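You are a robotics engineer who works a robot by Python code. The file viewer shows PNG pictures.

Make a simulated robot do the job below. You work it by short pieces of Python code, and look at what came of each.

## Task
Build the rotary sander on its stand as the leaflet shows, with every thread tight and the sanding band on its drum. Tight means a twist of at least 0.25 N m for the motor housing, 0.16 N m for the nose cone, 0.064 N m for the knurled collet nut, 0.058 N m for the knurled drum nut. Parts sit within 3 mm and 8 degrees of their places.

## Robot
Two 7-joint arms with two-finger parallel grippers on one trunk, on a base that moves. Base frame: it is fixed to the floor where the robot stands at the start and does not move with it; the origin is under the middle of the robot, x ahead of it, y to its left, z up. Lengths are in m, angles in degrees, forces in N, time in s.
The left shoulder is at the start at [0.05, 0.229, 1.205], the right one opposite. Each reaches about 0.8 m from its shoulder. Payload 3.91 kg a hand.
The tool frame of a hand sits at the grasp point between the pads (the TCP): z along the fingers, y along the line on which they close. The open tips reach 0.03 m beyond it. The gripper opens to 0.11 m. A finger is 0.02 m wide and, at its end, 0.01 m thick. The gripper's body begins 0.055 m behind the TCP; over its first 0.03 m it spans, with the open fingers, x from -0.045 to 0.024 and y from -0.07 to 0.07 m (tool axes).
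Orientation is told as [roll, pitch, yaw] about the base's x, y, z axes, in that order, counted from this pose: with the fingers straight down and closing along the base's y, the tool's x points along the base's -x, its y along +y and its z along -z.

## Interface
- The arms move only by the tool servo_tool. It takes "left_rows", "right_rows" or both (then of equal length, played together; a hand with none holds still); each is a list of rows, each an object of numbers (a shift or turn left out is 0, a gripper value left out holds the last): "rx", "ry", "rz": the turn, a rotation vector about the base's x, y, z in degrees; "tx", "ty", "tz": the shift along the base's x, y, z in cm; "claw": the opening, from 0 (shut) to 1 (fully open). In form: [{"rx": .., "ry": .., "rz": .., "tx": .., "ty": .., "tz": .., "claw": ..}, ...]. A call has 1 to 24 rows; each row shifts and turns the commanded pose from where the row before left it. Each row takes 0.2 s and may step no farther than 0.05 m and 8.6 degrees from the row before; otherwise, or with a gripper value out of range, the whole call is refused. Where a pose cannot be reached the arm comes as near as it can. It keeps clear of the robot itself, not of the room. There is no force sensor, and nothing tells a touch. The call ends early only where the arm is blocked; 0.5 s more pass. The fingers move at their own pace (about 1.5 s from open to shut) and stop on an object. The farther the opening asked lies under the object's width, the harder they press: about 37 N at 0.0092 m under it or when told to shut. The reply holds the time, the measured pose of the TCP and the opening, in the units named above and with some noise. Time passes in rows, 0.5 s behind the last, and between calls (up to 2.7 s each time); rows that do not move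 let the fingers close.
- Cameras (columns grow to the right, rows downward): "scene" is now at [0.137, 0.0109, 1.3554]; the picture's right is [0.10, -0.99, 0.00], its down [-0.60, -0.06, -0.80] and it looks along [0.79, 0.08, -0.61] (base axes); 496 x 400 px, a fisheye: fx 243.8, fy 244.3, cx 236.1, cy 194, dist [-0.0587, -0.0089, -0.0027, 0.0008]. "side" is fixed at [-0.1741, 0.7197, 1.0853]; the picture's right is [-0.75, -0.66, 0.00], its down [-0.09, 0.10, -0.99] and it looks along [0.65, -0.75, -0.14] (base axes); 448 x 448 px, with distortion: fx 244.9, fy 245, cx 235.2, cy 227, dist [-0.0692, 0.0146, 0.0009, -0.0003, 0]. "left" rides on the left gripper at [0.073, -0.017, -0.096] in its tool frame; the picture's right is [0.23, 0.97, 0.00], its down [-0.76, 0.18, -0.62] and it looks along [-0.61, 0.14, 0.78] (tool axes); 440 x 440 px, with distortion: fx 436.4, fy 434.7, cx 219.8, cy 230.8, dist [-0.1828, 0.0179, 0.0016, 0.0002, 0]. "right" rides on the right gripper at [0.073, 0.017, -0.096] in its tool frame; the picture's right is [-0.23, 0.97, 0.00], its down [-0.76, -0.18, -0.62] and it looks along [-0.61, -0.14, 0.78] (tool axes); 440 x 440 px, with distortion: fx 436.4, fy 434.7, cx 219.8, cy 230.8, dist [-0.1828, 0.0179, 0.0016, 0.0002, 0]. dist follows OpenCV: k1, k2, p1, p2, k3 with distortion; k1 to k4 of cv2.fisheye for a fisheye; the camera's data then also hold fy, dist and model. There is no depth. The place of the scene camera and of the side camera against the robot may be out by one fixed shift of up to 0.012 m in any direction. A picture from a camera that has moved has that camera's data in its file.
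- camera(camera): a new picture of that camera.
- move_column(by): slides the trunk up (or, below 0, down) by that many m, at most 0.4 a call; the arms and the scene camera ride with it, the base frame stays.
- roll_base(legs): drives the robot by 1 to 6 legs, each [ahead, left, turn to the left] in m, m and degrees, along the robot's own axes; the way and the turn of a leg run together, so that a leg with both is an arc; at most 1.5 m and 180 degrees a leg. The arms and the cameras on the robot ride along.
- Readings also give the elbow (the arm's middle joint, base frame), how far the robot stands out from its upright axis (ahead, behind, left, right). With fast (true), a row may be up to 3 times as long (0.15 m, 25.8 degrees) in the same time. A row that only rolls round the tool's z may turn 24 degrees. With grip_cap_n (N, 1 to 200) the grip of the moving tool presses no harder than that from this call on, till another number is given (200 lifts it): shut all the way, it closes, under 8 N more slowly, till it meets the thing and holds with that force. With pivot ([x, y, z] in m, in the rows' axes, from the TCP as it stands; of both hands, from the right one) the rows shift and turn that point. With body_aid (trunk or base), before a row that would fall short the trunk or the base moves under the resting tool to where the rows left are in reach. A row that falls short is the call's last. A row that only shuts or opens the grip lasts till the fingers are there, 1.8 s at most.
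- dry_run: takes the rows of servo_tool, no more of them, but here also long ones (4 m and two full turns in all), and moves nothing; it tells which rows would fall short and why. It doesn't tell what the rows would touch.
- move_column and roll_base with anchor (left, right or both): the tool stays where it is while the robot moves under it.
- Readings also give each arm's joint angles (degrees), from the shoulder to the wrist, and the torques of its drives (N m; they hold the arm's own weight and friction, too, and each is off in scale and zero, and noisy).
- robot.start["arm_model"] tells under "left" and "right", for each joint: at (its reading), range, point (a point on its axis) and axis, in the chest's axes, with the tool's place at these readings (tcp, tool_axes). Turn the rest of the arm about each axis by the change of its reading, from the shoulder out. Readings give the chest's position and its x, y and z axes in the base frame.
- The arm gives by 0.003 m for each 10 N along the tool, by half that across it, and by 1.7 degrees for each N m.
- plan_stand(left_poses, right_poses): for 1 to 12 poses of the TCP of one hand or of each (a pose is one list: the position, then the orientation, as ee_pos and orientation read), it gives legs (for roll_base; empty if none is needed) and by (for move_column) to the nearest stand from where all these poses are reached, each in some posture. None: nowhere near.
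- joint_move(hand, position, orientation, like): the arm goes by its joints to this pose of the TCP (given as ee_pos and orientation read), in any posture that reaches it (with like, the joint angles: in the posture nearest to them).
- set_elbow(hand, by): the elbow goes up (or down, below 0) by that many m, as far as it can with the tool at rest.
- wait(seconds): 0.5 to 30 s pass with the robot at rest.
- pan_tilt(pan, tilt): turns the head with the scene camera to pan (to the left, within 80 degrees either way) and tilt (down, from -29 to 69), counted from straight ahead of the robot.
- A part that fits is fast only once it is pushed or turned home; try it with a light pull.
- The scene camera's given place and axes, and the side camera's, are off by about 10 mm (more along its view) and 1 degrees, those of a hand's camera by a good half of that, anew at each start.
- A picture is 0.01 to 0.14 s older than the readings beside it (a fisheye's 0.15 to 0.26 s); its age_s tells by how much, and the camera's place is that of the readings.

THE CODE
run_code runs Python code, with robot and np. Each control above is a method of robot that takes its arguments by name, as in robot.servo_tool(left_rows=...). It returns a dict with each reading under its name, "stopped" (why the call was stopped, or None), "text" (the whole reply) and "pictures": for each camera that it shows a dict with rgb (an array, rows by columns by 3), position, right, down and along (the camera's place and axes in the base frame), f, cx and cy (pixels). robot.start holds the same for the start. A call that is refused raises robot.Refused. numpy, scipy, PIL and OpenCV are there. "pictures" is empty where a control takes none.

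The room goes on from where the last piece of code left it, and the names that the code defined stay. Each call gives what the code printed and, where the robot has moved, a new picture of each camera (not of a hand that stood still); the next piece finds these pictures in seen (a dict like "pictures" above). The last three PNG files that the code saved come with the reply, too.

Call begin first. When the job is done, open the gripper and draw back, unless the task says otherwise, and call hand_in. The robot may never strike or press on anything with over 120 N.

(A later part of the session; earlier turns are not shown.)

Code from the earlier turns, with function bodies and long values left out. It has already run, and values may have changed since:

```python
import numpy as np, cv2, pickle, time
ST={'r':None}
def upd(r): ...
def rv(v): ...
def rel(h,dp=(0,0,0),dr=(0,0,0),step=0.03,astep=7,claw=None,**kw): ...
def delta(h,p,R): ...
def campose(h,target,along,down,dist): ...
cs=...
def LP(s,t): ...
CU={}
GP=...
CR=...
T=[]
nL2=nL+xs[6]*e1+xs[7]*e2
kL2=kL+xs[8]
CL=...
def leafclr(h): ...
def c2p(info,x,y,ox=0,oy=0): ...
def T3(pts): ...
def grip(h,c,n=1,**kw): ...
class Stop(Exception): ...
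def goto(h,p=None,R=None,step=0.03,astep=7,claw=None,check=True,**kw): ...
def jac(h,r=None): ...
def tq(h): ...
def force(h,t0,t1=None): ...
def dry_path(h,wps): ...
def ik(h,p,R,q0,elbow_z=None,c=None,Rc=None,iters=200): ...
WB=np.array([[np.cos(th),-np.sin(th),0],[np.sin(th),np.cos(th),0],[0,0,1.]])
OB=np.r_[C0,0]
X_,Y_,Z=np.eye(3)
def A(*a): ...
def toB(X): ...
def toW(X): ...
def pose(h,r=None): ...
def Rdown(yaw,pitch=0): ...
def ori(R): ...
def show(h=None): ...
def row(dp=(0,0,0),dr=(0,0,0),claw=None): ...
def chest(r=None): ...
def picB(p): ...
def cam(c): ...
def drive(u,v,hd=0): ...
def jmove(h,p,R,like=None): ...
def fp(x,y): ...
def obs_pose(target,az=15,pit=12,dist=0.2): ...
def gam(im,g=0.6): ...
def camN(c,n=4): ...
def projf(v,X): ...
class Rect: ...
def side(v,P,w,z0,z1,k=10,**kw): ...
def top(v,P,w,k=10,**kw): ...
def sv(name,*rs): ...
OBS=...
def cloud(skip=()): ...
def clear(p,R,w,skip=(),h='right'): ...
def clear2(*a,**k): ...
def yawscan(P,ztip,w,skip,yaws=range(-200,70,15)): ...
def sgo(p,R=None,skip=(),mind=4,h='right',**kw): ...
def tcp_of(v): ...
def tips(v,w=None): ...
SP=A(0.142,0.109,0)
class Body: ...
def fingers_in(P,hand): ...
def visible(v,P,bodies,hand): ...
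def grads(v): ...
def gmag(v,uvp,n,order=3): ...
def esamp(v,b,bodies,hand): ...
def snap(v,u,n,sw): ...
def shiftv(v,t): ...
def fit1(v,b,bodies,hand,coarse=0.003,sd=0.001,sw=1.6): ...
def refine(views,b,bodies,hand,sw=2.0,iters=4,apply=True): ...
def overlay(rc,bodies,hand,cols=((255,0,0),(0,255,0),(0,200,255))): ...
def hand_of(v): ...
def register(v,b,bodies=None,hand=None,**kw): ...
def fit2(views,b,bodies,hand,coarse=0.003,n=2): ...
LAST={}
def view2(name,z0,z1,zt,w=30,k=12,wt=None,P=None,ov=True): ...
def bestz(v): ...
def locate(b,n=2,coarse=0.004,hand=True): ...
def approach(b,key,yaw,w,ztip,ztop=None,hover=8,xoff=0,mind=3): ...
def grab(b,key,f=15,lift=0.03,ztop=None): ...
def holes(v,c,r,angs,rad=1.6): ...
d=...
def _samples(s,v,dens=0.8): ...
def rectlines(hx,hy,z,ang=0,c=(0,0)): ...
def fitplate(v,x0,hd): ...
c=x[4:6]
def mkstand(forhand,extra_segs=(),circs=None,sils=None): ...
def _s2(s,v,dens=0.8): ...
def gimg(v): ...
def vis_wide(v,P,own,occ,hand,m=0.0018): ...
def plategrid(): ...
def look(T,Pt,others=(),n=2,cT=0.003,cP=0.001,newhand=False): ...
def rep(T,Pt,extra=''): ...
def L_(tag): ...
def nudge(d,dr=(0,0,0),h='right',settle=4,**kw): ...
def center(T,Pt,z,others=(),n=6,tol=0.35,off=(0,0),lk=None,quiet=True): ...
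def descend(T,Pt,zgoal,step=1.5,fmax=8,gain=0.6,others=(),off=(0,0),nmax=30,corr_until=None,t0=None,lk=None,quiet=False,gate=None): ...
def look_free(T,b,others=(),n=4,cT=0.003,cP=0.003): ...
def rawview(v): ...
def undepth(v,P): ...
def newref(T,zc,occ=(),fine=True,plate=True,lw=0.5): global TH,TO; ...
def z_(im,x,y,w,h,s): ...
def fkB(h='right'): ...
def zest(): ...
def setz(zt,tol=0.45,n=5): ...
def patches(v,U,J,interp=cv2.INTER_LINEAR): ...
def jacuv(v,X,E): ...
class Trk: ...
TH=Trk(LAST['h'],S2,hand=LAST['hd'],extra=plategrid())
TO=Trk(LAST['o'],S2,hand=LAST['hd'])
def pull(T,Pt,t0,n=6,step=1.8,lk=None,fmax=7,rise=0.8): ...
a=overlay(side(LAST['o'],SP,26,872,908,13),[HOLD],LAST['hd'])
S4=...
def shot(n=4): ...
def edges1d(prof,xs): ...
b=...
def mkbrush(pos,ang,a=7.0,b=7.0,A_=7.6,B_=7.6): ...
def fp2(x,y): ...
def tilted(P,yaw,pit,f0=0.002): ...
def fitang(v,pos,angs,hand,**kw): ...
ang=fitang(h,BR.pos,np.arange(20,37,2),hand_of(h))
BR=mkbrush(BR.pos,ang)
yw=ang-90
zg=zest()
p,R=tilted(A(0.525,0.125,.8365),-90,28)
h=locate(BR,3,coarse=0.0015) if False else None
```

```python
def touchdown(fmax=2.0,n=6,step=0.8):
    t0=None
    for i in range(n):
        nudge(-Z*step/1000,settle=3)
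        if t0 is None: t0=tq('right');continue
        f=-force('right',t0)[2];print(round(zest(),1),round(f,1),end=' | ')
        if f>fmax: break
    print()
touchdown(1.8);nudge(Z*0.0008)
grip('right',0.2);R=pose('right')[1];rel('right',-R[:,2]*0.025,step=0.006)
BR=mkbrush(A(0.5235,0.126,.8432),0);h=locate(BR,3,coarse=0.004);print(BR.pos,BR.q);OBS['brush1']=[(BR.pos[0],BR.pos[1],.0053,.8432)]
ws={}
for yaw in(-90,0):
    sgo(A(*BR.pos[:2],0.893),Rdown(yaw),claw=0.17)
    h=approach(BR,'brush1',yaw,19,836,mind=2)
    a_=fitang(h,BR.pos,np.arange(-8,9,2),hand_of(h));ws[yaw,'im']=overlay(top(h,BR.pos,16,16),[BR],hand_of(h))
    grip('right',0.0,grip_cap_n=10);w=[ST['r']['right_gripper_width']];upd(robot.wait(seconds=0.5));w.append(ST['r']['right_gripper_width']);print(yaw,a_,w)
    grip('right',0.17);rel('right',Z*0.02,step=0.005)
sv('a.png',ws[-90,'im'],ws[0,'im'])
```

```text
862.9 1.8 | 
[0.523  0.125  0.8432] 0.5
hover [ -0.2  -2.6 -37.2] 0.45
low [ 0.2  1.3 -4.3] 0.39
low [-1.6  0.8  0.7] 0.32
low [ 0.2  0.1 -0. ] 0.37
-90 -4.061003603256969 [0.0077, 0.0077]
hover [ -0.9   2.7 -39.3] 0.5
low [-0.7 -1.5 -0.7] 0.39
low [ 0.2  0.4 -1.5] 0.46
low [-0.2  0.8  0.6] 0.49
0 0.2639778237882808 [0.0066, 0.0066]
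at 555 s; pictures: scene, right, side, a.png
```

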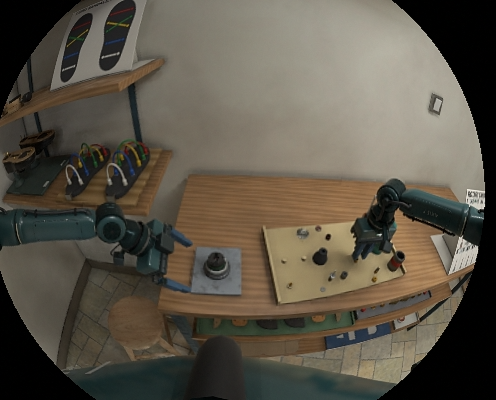

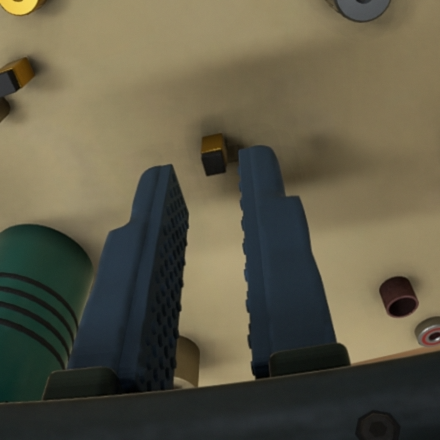

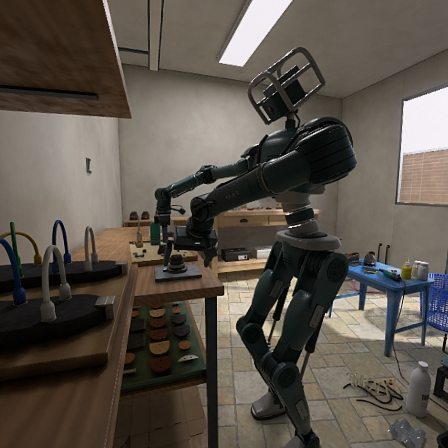

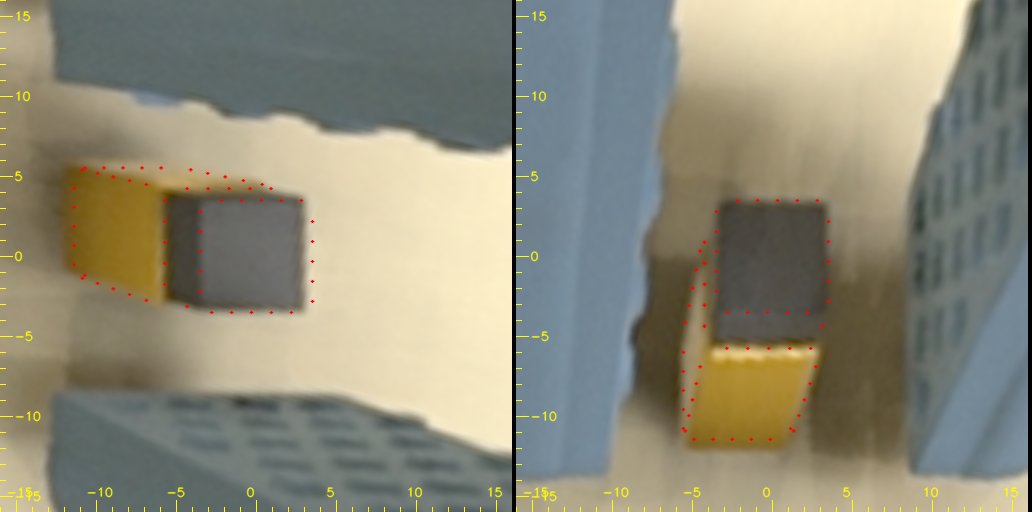

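```python
def leafwarp(v,s0,s1,t0,t1,k=10):
    o_=LP(s0,t0);ex=LP(s1,t0)-o_;ey=LP(s0,t1)-o_;W=int(np.linalg.norm(ex)*1000*k);H=int(np.linalg.norm(ey)*1000*k)
    X=o_+np.arange(W)[None,:,None]/W*ex+np.arange(H)[:,None,None]/H*ey
    u=projf(v,X).astype(np.float32);ok=(u.min()>2)&(u.max()<437)
    return cv2.remap(v['rgb'].astype(np.float32),u[...,0],u[...,1],cv2.INTER_CUBIC),ok,np.linalg.norm(v['position']-o_)
def stack(s0,s1,t0,t1,ref,k=10,dmax=0.3):
    R_,_,_=leafwarp(ref,s0,s1,t0,t1,k);g0=cv2.GaussianBlur(R_.mean(2),(0,0),3);acc=[]
    for v in list(CU.values())+CR+CL+T:
        ds=(s1-s0)*0.3;dt=(t1-t0)*0.3
        im,ok,d=leafwarp(v,s0-ds,s1+ds,t0-dt,t1+dt,k)
        if not ok or d>dmax: continue
        g=cv2.GaussianBlur(im.mean(2),(0,0),3);m=cv2.matchTemplate(g,g0,cv2.TM_CCOEFF_NORMED);_,mx,_,loc=cv2.minMaxLoc(m)
        if mx<0.85: continue
        try: cc,Wm=cv2.findTransformECC(g0,g,np.float32([[1,0,loc[0]],[0,1,loc[1]]]),cv2.MOTION_AFFINE,(3,60,1e-5))
        except Exception: continue
        if cc<0.96: continue
        w=cv2.warpAffine(im,Wm,g0.shape[::-1],flags=cv2.INTER_CUBIC|cv2.WARP_INVERSE_MAP);acc.append(w*R_.mean()/w.mean())
    print(len(acc));m=np.mean(acc,0);return np.clip(m+1.5*(m-cv2.GaussianBlur(m,(0,0),k*0.35)),0,255)
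ic=stack(4.45/7,5.12/7,-0.01,0.105,CU[(0,2)],20);ex_=stack(4.2/7,4.95/7,0.15,0.29,CU[(0,2)],18)
sv('a.png',gam(ic,0.7),gam(ex_,0.7))
```

```text
2
2
at 555 s; pictures: a.png
```

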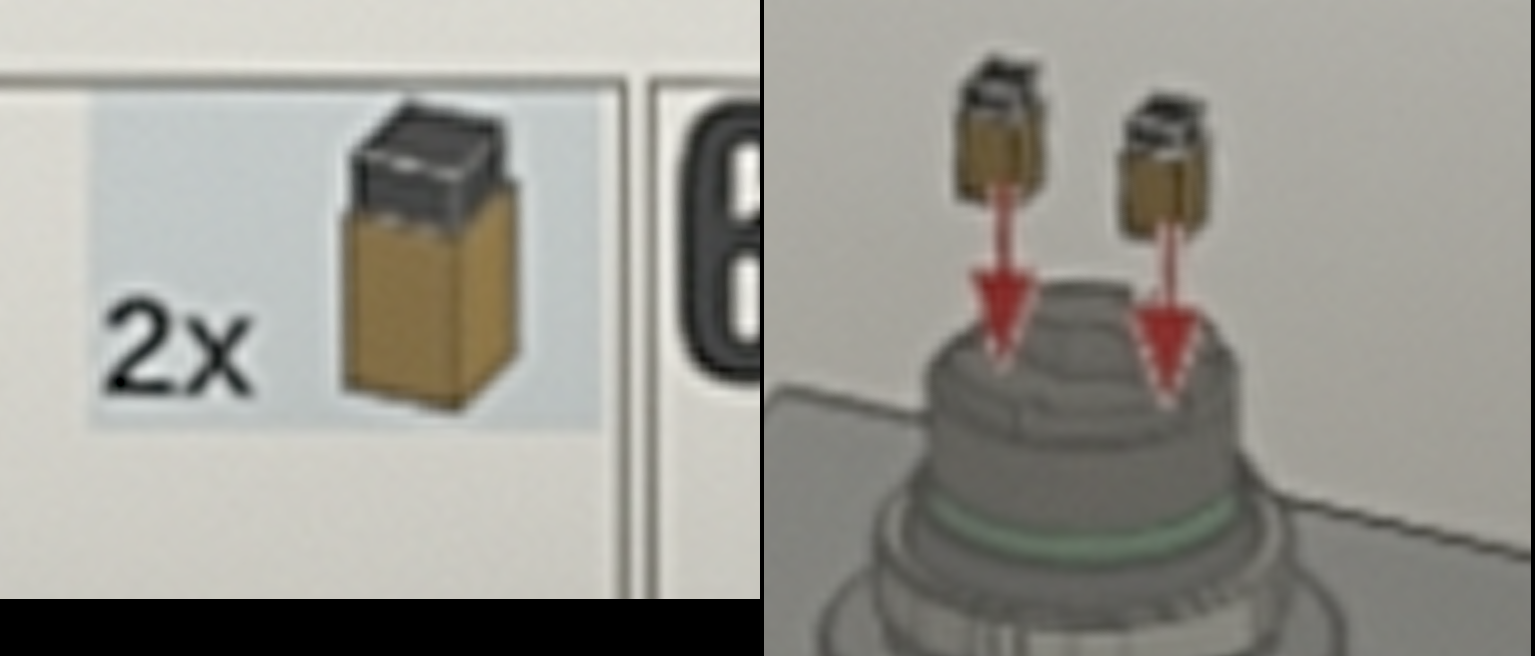

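```python
OBS['brush1']=[(BR.pos[0],BR.pos[1],.0053,.8432)];BR1=BR
sgo(A(0.50,0.08,0.97),Rdown(0),claw=1.0);goto('right',A(0.47,-0.1,1.08),Rdown(0))
p,R=obs_pose(SP+Z*0.95,pit=15,dist=0.25);goto('left',p,R)
goto('left',A(-0.03,-0.06,1.08),Rdown(-40,10));show()
drive(0.9,-0.42,0);show()
csB=[toB(c) for c in cs]
def LPB(s,t): return (csB[0]*(1-s)+csB[2]*s)*(1-t)+(csB[1]*(1-s)+csB[3]*s)*t
alB=A(0,np.cos(np.radians(30)),-np.sin(np.radians(30)))
p,R=campose('right',LPB(4.5/7,0.12),alB,Z,0.3);goto('right',p,R);show('right')
```

```text
Traceback (most recent call last):
  File "code97", line 3, in <module>
    sgo(A(0.50,0.08,0.97),Rdown(0),claw=1.0);goto('right',A(0.47,-0.1,1.08),Rdown(0))
                                             ~~~~^^^^^^^^^^^^^^^^^^^^^^^^^^^^^^^^^^^^
  File "code29", line 6, in goto
    if 'every row' not in t: raise Stop(t)
                             ^^^^^^^^^^^^^
Stop: right hand would fall short: row 8 (row 8: joint 4 at its end (1 is at the shoulder); short by 0.025 m and 0.0 degrees; the last pose is in reach with the trunk moved by -0.05 m; with body_aid the robot looks for a place from which the rows are in reach)
at 556 s; pictures: scene, right, side
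```

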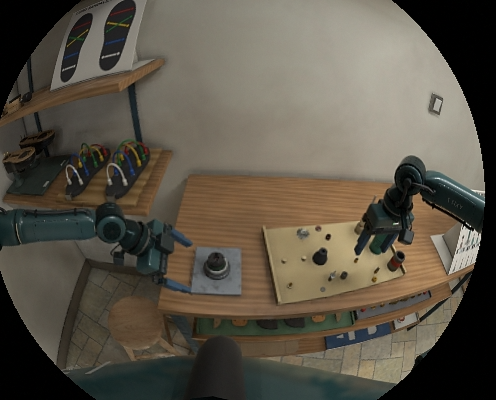

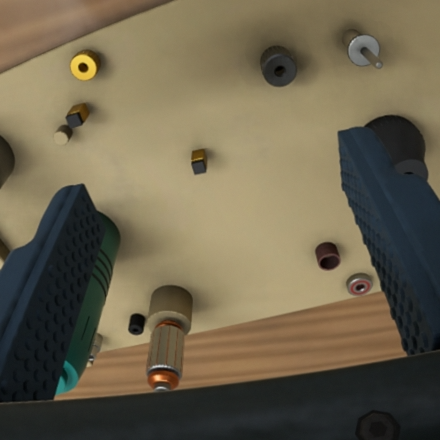

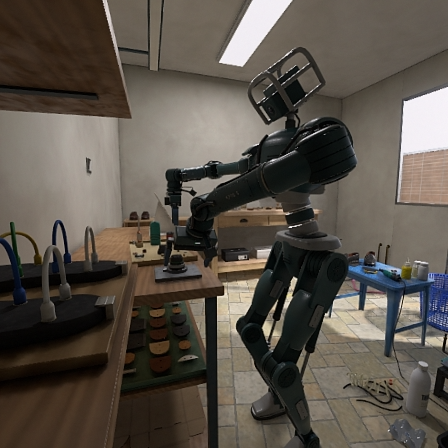

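```python
goto('right',A(0.45,0.0,1.08),Rdown(0))
p,R=obs_pose(SP+Z*0.95,pit=15,dist=0.25);goto('left',p,R)
goto('left',A(-0.02,0.01,1.1),Rdown(-40,10));show()
drive(0.18,-0.5,0);drive(0.86,-0.5,0);show()
csB=[toB(c) for c in cs]
def LPB(s,t): return (csB[0]*(1-s)+csB[2]*s)*(1-t)+(csB[1]*(1-s)+csB[3]*s)*t
alB=A(0,np.cos(np.radians(30)),-np.sin(np.radians(30)))
p,R=campose('right',LPB(4.5/7,0.12),alB,Z,0.3);goto('right',p,R);show('right')
```

```text
left [ -20.6   10.1 1099.4] [  0.  -10.5 -39.6] w 0.1093 q [104  62 -89 132  98 -86  30] el [-0.32 -0.14  1.25]
right [ 450.8    3.4 1075.9] [ 0.2  0.1 -0.4] w 0.1099 q [  99   72  -88  128  -81   96 -122] el [ 0.69 -0.17  1.23]
base [ 0.1821 -0.5013] hd 0.9
base [ 0.8541 -0.5088] hd -0.8
left [ 664.8 -151.5 1099. ] [ -0.1 -10.5 -41.2] w 0.1093 q [104  62 -89 132  98 -86  30] el [ 0.37 -0.29  1.25]
right [1136.6 -170.7 1076.2] [ 0.1  0.1 -1.8] w 0.1099 q [  99   72  -88  128  -81   96 -122] el [ 1.37 -0.35  1.23]
right [1195.   -49.2 1142.7] [ -4.9 -21.2  14.3] w 0.1099 q [ 100   71  -82  112  -94   89 -153] el [ 1.37 -0.35  1.24]
at 572 s; pictures: scene, right, left, side
```

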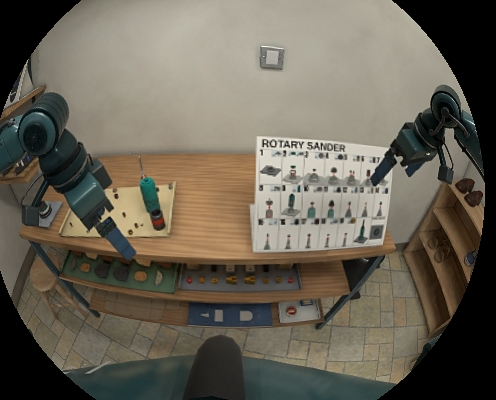

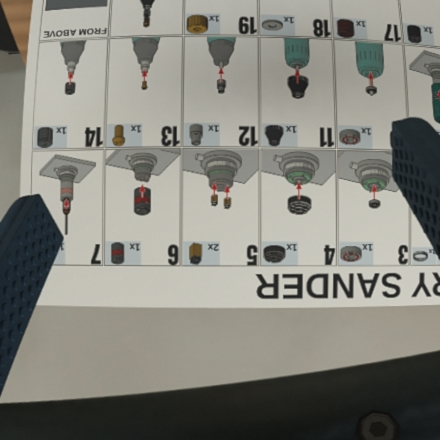

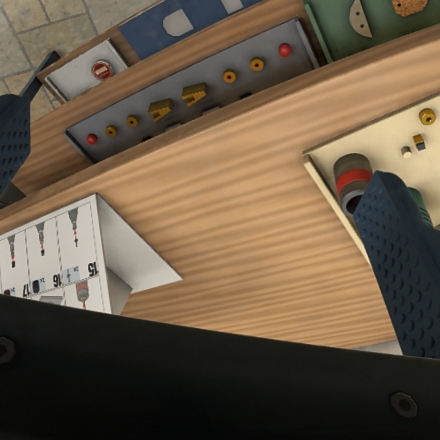

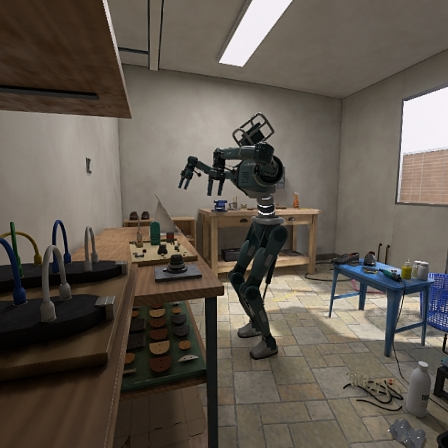

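```python
nB=WB.T@nL2;kB=kL2-nL2@OB;nn=np.linalg.norm(nB);nB/=nn;kB/=nn
def LQ(s,t):
    X=LPB(s,t);return X+alB*(kB-nB@X)/(nB@alB)
rs=np.random.RandomState(1)
def jstack(s,t,N=10,dist=0.172):
    out=[]
    for i in range(N):
        p,R=campose('right',LQ(s,t)+rs.uniform(-.002,.002,3)*[1,0,0],alB,rv(alB*(-9+12*i/(N-1)))@Z,dist)
        assert (kB-(p+GP@R.T)@nB).min()>0.012
        goto('right',p,R,step=0.02);out.append(camN('right',2))
    return out
def warpB(v,s0,s1,t0,t1,k):
    o_=LQ(s0,t0);ex=LQ(s1,t0)-o_;ey=LQ(s0,t1)-o_;W=int(np.linalg.norm(ex)*1000*k);H=int(np.linalg.norm(ey)*1000*k)
    u=projf(v,o_+np.arange(W)[None,:,None]/W*ex+np.arange(H)[:,None,None]/H*ey).astype(np.float32)
    return cv2.remap(np.asarray(v['rgb'],np.float32),u[...,0],u[...,1],cv2.INTER_CUBIC,borderMode=cv2.BORDER_REPLICATE)
def stackB(vs,s0,s1,t0,t1,k=12,sh=2.0):
    R_=warpB(vs[len(vs)//2],s0,s1,t0,t1,k);g0=cv2.GaussianBlur(R_.mean(2),(0,0),k*0.2);acc=[]
    for v in vs:
        im=warpB(v,s0-0.015,s1+0.015,t0-0.025,t1+0.025,k);g=cv2.GaussianBlur(im.mean(2),(0,0),k*0.2)
        _,mx,_,loc=cv2.minMaxLoc(cv2.matchTemplate(g,g0,cv2.TM_CCOEFF_NORMED))
        try: cc,Wm=cv2.findTransformECC(g0,g,np.float32([[1,0,loc[0]],[0,1,loc[1]]]),cv2.MOTION_AFFINE,(3,40,1e-5))
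        except Exception: continue
        w=cv2.warpAffine(im,Wm,g0.shape[::-1],flags=cv2.INTER_CUBIC|cv2.WARP_INVERSE_MAP);acc.append(w*R_.mean()/w.mean())
    m=np.mean(acc,0);m=np.clip(m+sh*(m-cv2.GaussianBlur(m,(0,0),k*0.28)),0,255);return gam(m*240/np.percentile(m,98),0.75)
JS={5:jstack(4.6/7,0.14,16)}
ic=stackB(JS[5],4.6/7,5.08/7,-0.01,0.09,32);ex_=stackB(JS[5],4.1/7,5.0/7,0.13,0.33,20)
sv('a.png',ic,ex_)
```

```text
at 582 s; pictures: scene, right, side, a.png
```

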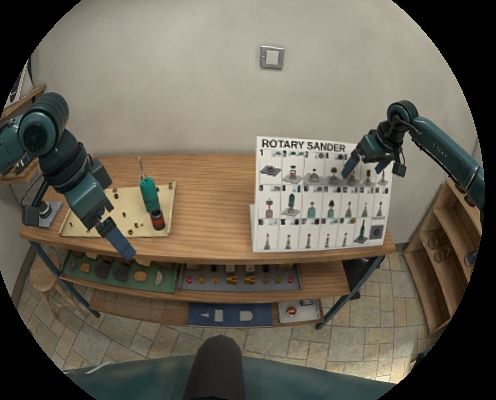

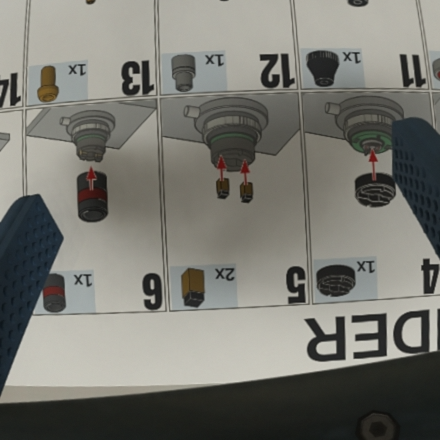

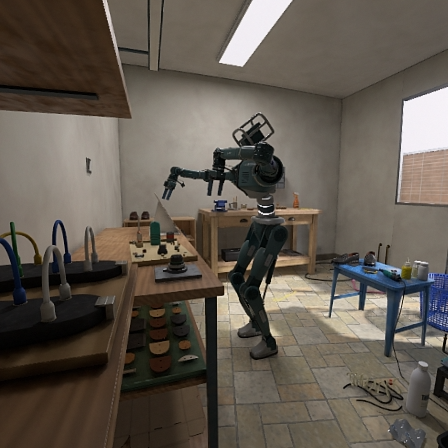

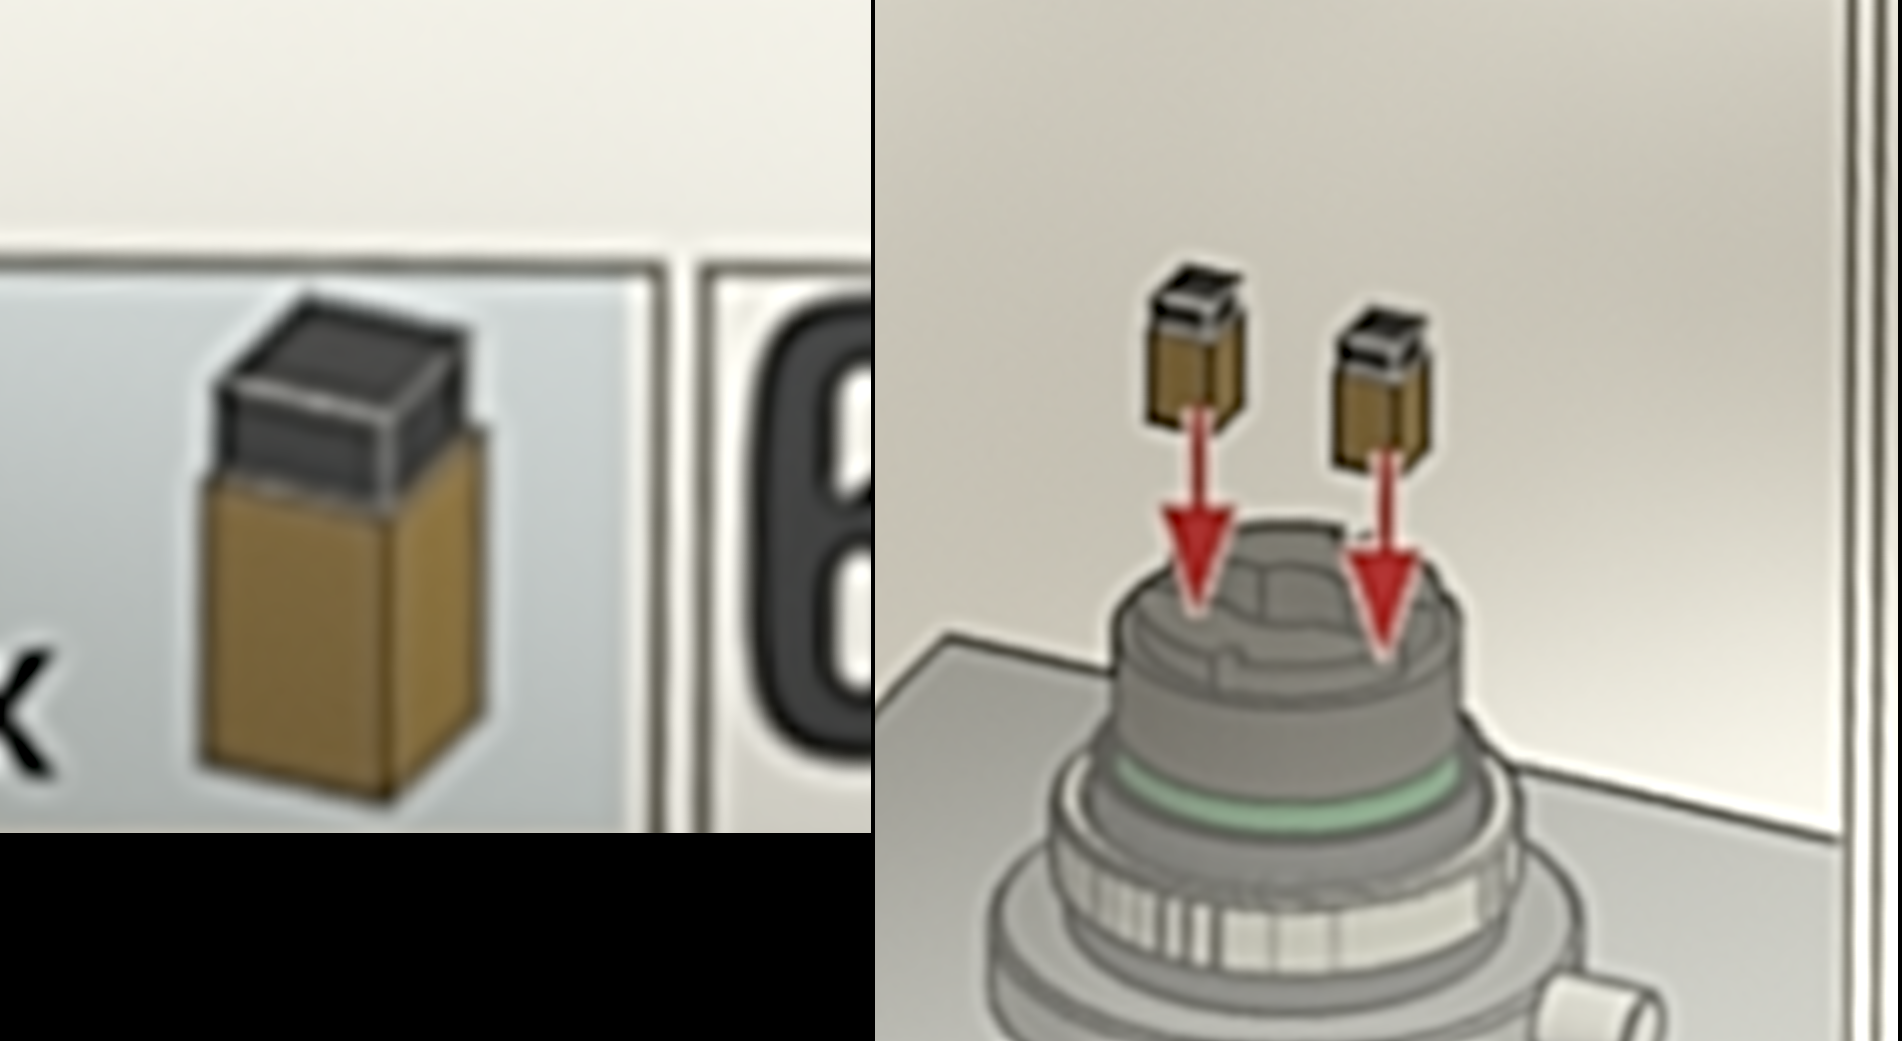

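```python
JS[6]=jstack(6.0/7,0.16,6)
JS[13]=jstack(5.9/7,0.47,6)
JS[11]=jstack(4.0/7,0.47,6)
JS[8]=jstack(1.0/7,0.47,6)
a=stackB(JS[6],5.05/7,7.03/7,0.0,0.34,9);b=stackB(JS[8],0.03/7,2.03/7,0.335,0.68,9)
c=stackB(JS[11],3.03/7,5.03/7,0.335,0.68,9);d=stackB(JS[13],5.03/7,7.03/7,0.335,0.68,9)
sv('a.png',a,b);sv('b.png',c,d)
```

```text
Traceback (most recent call last):
  File "code100", line 2, in <module>
    JS[6]=jstack(6.0/7,0.16,6)
          ~~~~~~^^^^^^^^^^^^^^
  File "code99", line 11, in jstack
    goto('right',p,R,step=0.02);out.append(camN('right',2))
    ~~~~^^^^^^^^^^^^^^^^^^^^^^^
  File "code29", line 6, in goto
    if 'every row' not in t: raise Stop(t)
                             ^^^^^^^^^^^^^
Stop: right hand would fall short: row 3 (row 3: joint 7 at its end (1 is at the shoulder); short by 0.022 m and 3.0 degrees; another posture of the arm reaches the last pose; with body_aid the robot looks for a place from which the rows are in reach)
at 582 s; pictures: scene, side
```

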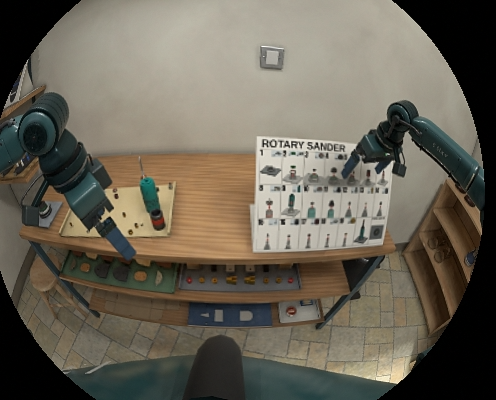

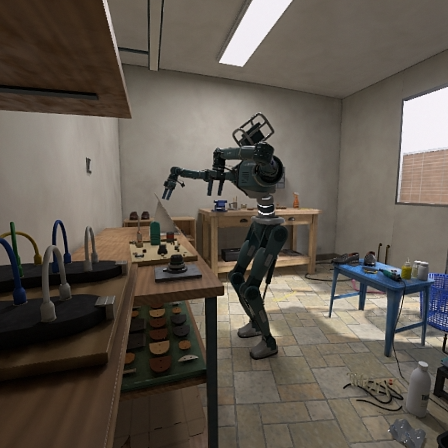

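```python
rel('right',-alB*0.08);drive(0.98,-0.5,-0.8)
JS[6]=jstack(6.0/7,0.16,6)
JS[13]=jstack(5.9/7,0.47,6)
JS[11]=jstack(4.0/7,0.47,6)
JS[8]=jstack(1.0/7,0.47,6)
a=stackB(JS[6],5.1/7,7.1/7,0.01,0.35,8);b=stackB(JS[8],0.05/7,2.05/7,0.345,0.69,8)
c=stackB(JS[11],3.05/7,5.05/7,0.345,0.69,8);d=stackB(JS[13],5.05/7,7.05/7,0.345,0.69,8)
sv('a.png',a,b);sv('b.png',c,d)
```

```text
base [ 0.9772 -0.4988] hd -0.6
at 605 s; pictures: scene, right, left, side, a.png, b.png
```

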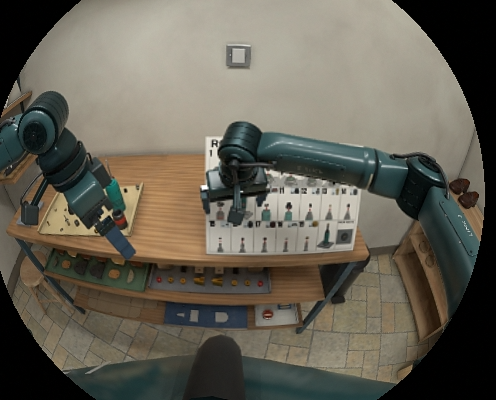

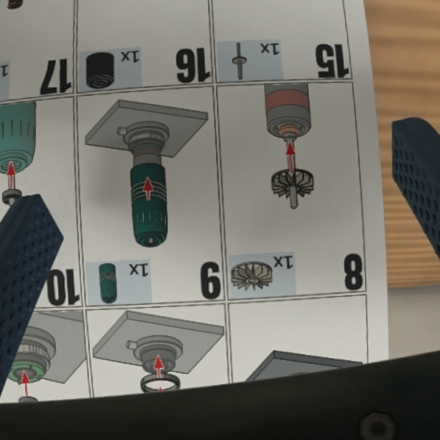

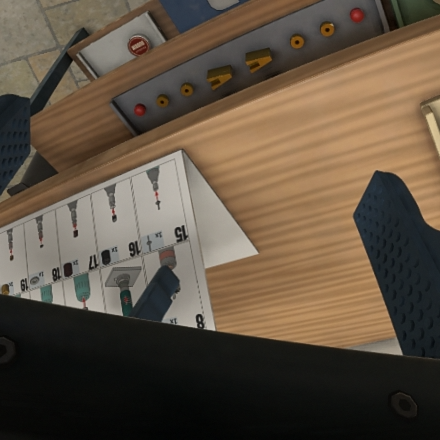

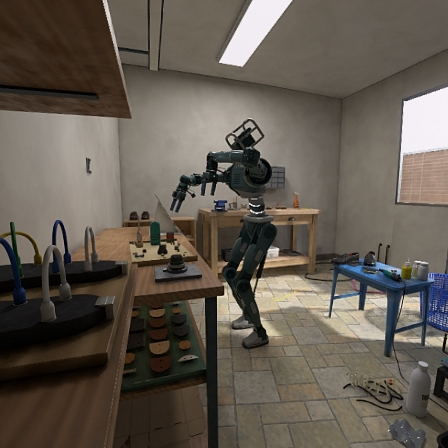

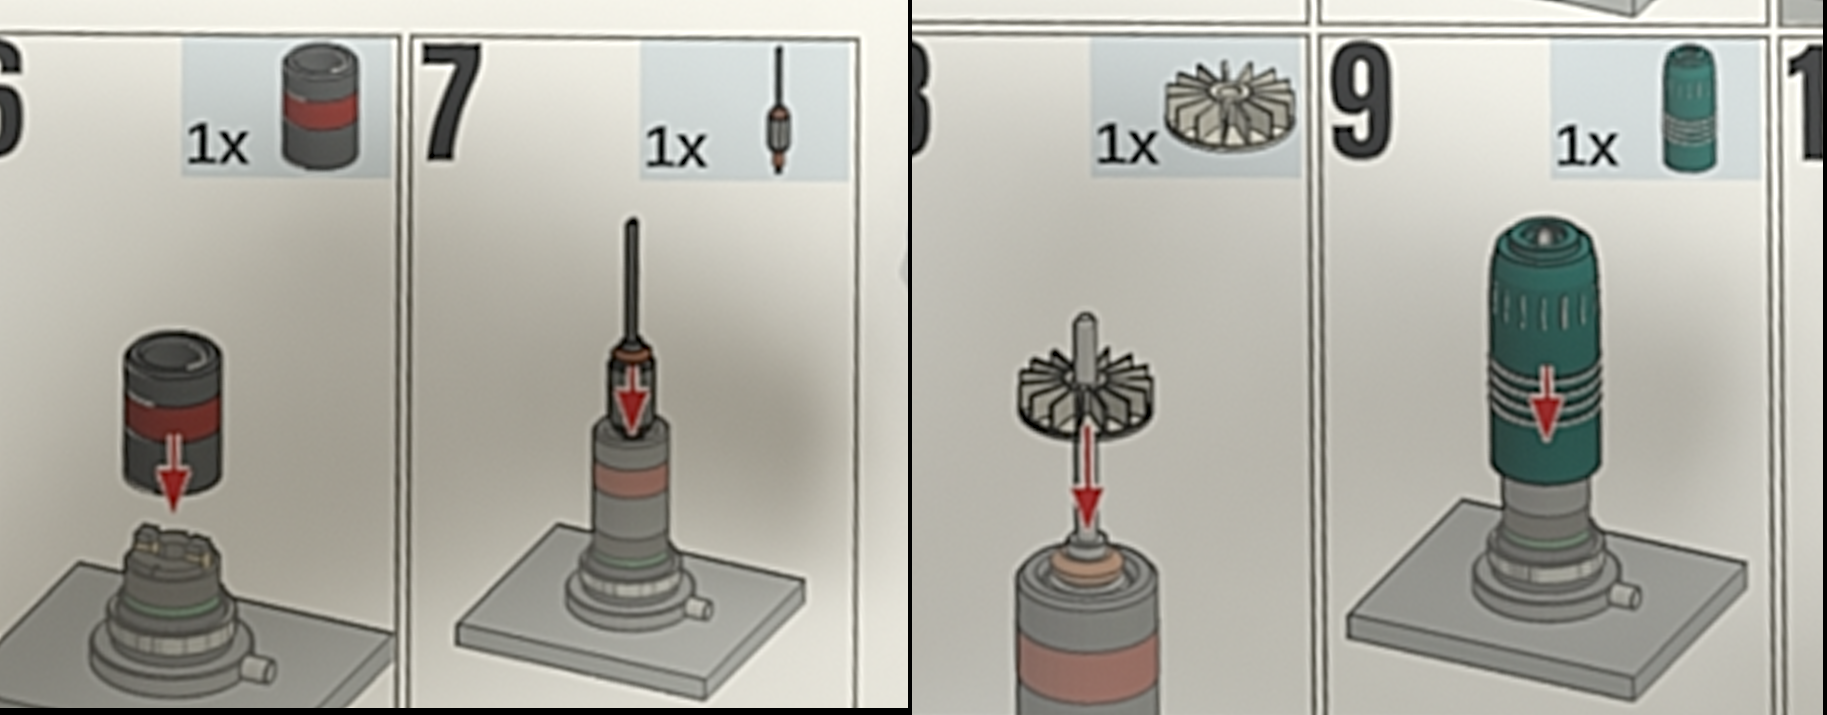

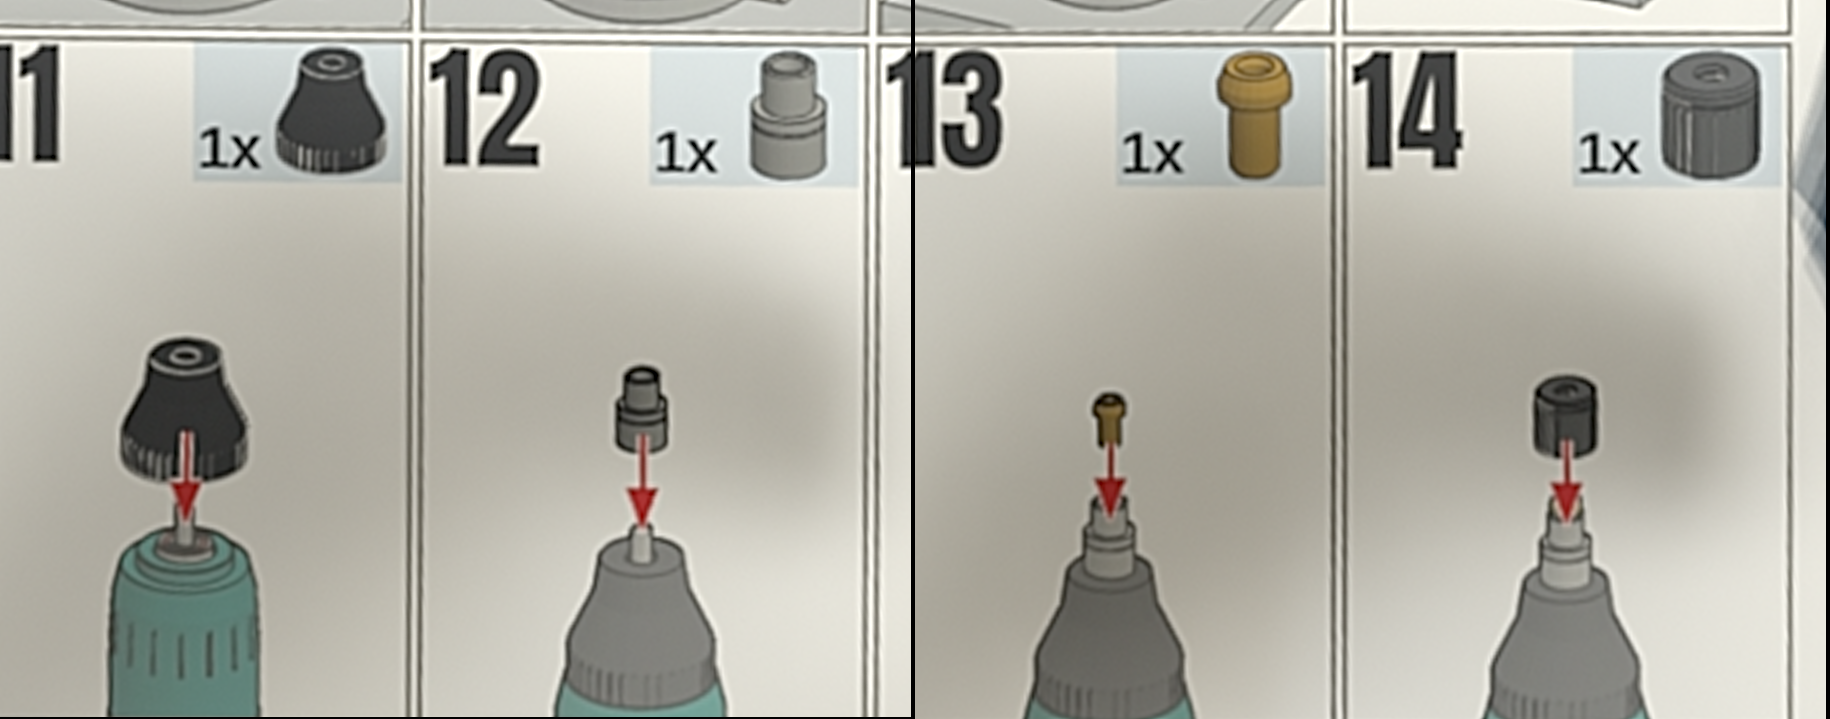

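```python
def jstack(s,t,N=10,dist=0.172):
    out=[]
    for i in range(N):
        p,R=campose('right',LQ(s,t)+rs.uniform(-.002,.002,3)*[1,0,0],alB,rv(alB*(-9+12*i/(N-1)))@Z,dist)
        G_=p+GP@R.T;assert (kB-G_@nB).min()>0.012 and (G_[G_[:,1]>-0.02][:,2]>0.845).all()
        goto('right',p,R,step=0.02);out.append(camN('right',2))
    return out
JS[15]=jstack(1.0/7,0.77,6);JS[17]=jstack(3.0/7,0.77,6);JS[19]=jstack(5.0/7,0.77,6)
rel('right',-alB*0.1)
a=stackB(JS[15],0.05/7,2.05/7,0.68,1.02,8);b=stackB(JS[17],2.05/7,4.05/7,0.68,1.02,8)
c=stackB(JS[19],4.05/7,6.05/7,0.68,1.02,11)
sv('a.png',a,b);sv('b.png',c)
pickle.dump(dict(JS=JS),open('js.pkl','wb'))
```

```text
at 620 s; pictures: scene, right, side, a.png, b.png
```

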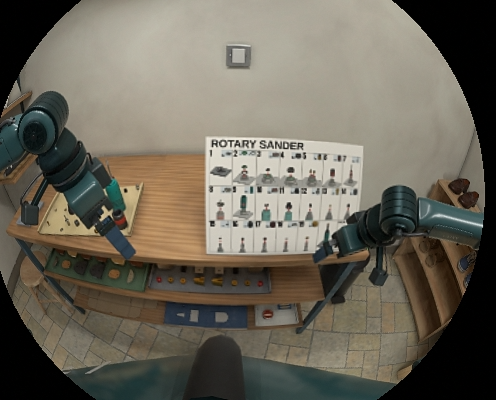

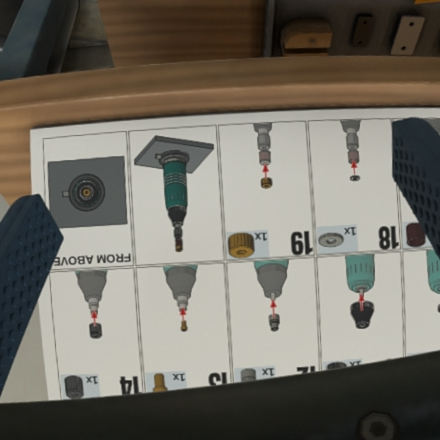

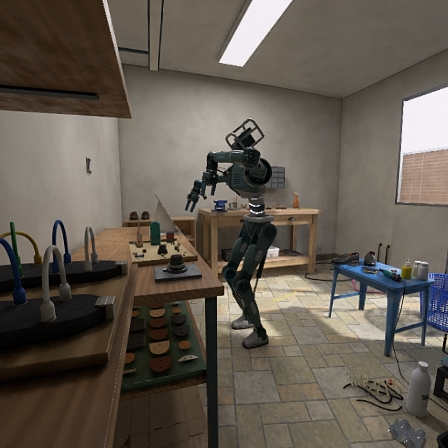

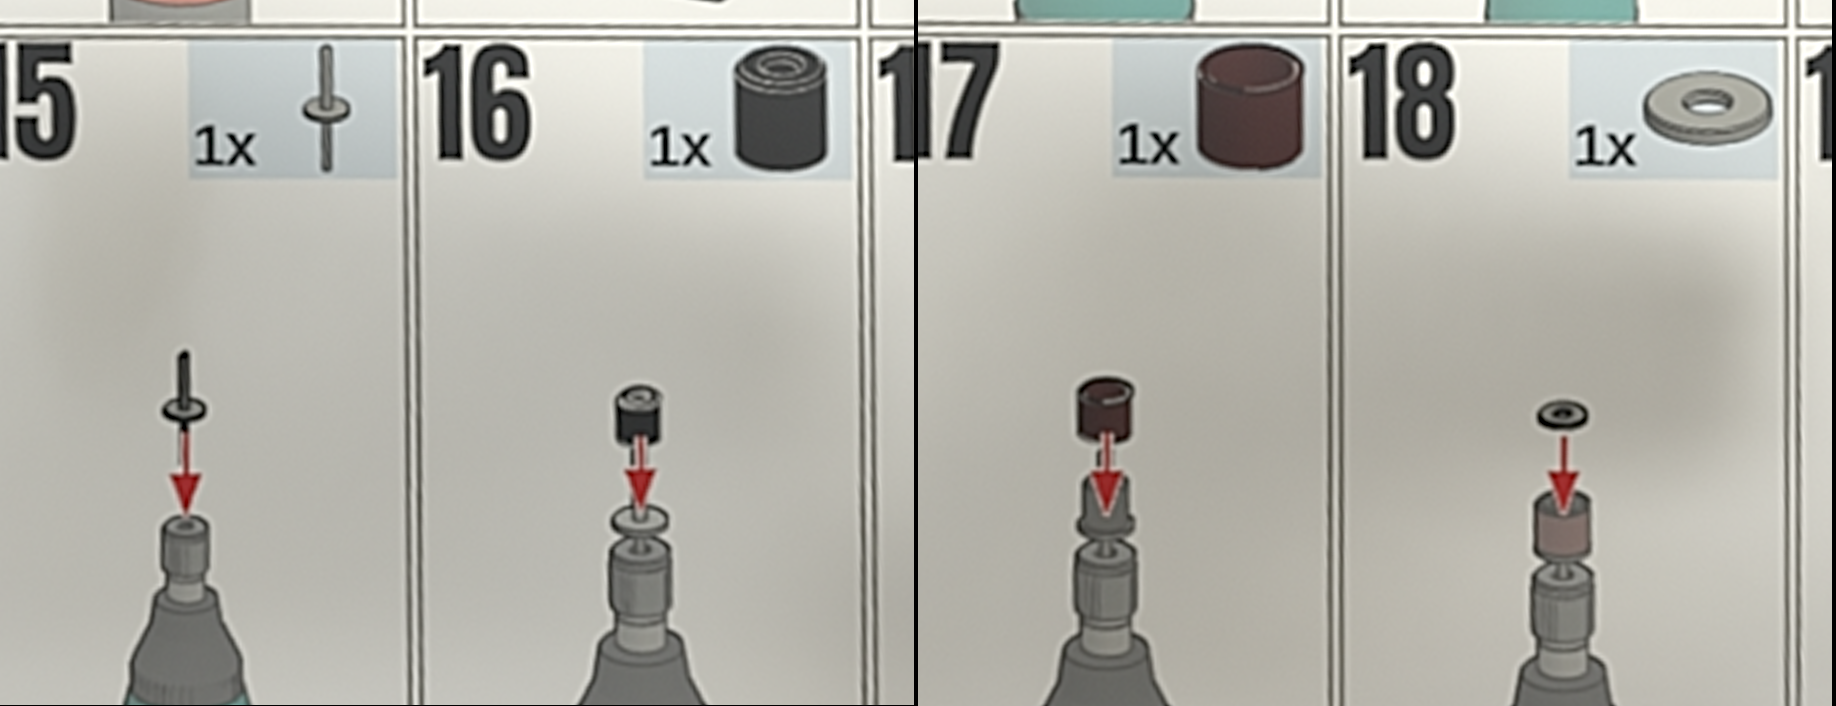

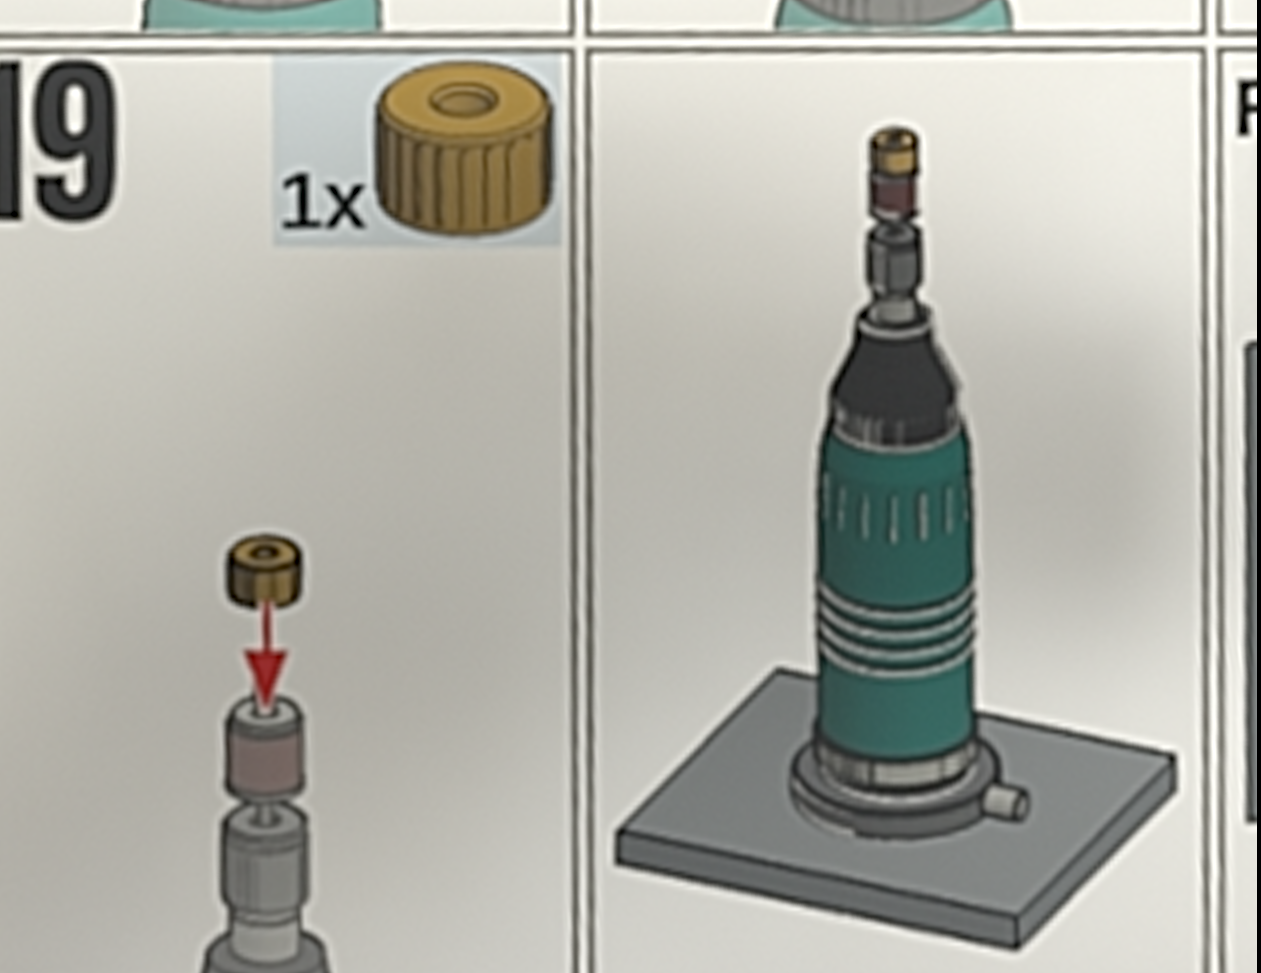

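```python
goto('right',A(1.25,-0.15,1.08),Rdown(0))
drive(0.18,-0.5,0);drive(0.18,-0.338,0);show();print(chest()[0])
p,R=obs_pose(SP+Z*0.96,pit=15,dist=0.25);goto('left',p,R)
OBSLOW=obs_pose(SP+Z*0.885,pit=15);goto('left',*OBSLOW,step=0.02);show('left')
goto('right',A(0.3,0.08,1.0),Rdown(0));goto('right',SP+A(0,-0.012,0.94),Rdown(0),claw=0.5);nudge(Z*0)
LAST.pop('opos');LAST['hb']=A(0,-0.0015,-0.001)
o=camN('left',6);h=camN('right',8);h=shiftv(h,(h['tcp'][0]-tcp_of(h)[0])/2+LAST['hb'])
h_=TH.reg(h,(),hand_of(h),coarse=0.004);o_=TO.reg(o,(),hand_of(h_),coarse=0.004);print(h_['reg'],o_['reg'])
LAST.update(h=h_,o=o_,oraw=o['position'].copy(),opos=o_['position'].copy(),hd=hand_of(h_),bodies=[S4])
view2('a.png',855,895,883.1,24,16,22)
```

```text
base [ 0.1855 -0.5078] hd -0.1
base [ 0.1796 -0.3361] hd 0.2
left [ -14.1   17.5 1097.5] [ -0.1 -10.4 -40.6] w 0.1093 q [104  62 -89 131  99 -86  30] el [-0.31 -0.13  1.25]
right [ 447.3   14.4 1081.2] [ 0.4 -0.1  0.8] w 0.1099 q [  97   68  -85  126  -81   97 -122] el [ 0.69 -0.16  1.23]
[ 0.1796 -0.3376  1.2118]
left [ 64.1  80.9 901.9] [  9.7 -35.1 -90.9] w 0.1093 q [  73   54 -100  113   83  -38  -32] el [-0.29 -0.1   1.15]
(array([-1.35,  0.57, -0.59]), 637, np.float64(0.49)) (array([-0.08,  1.73, -0.07]), 635, np.float64(0.73))
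at 640 s; pictures: scene, right, left, side, a.png
```

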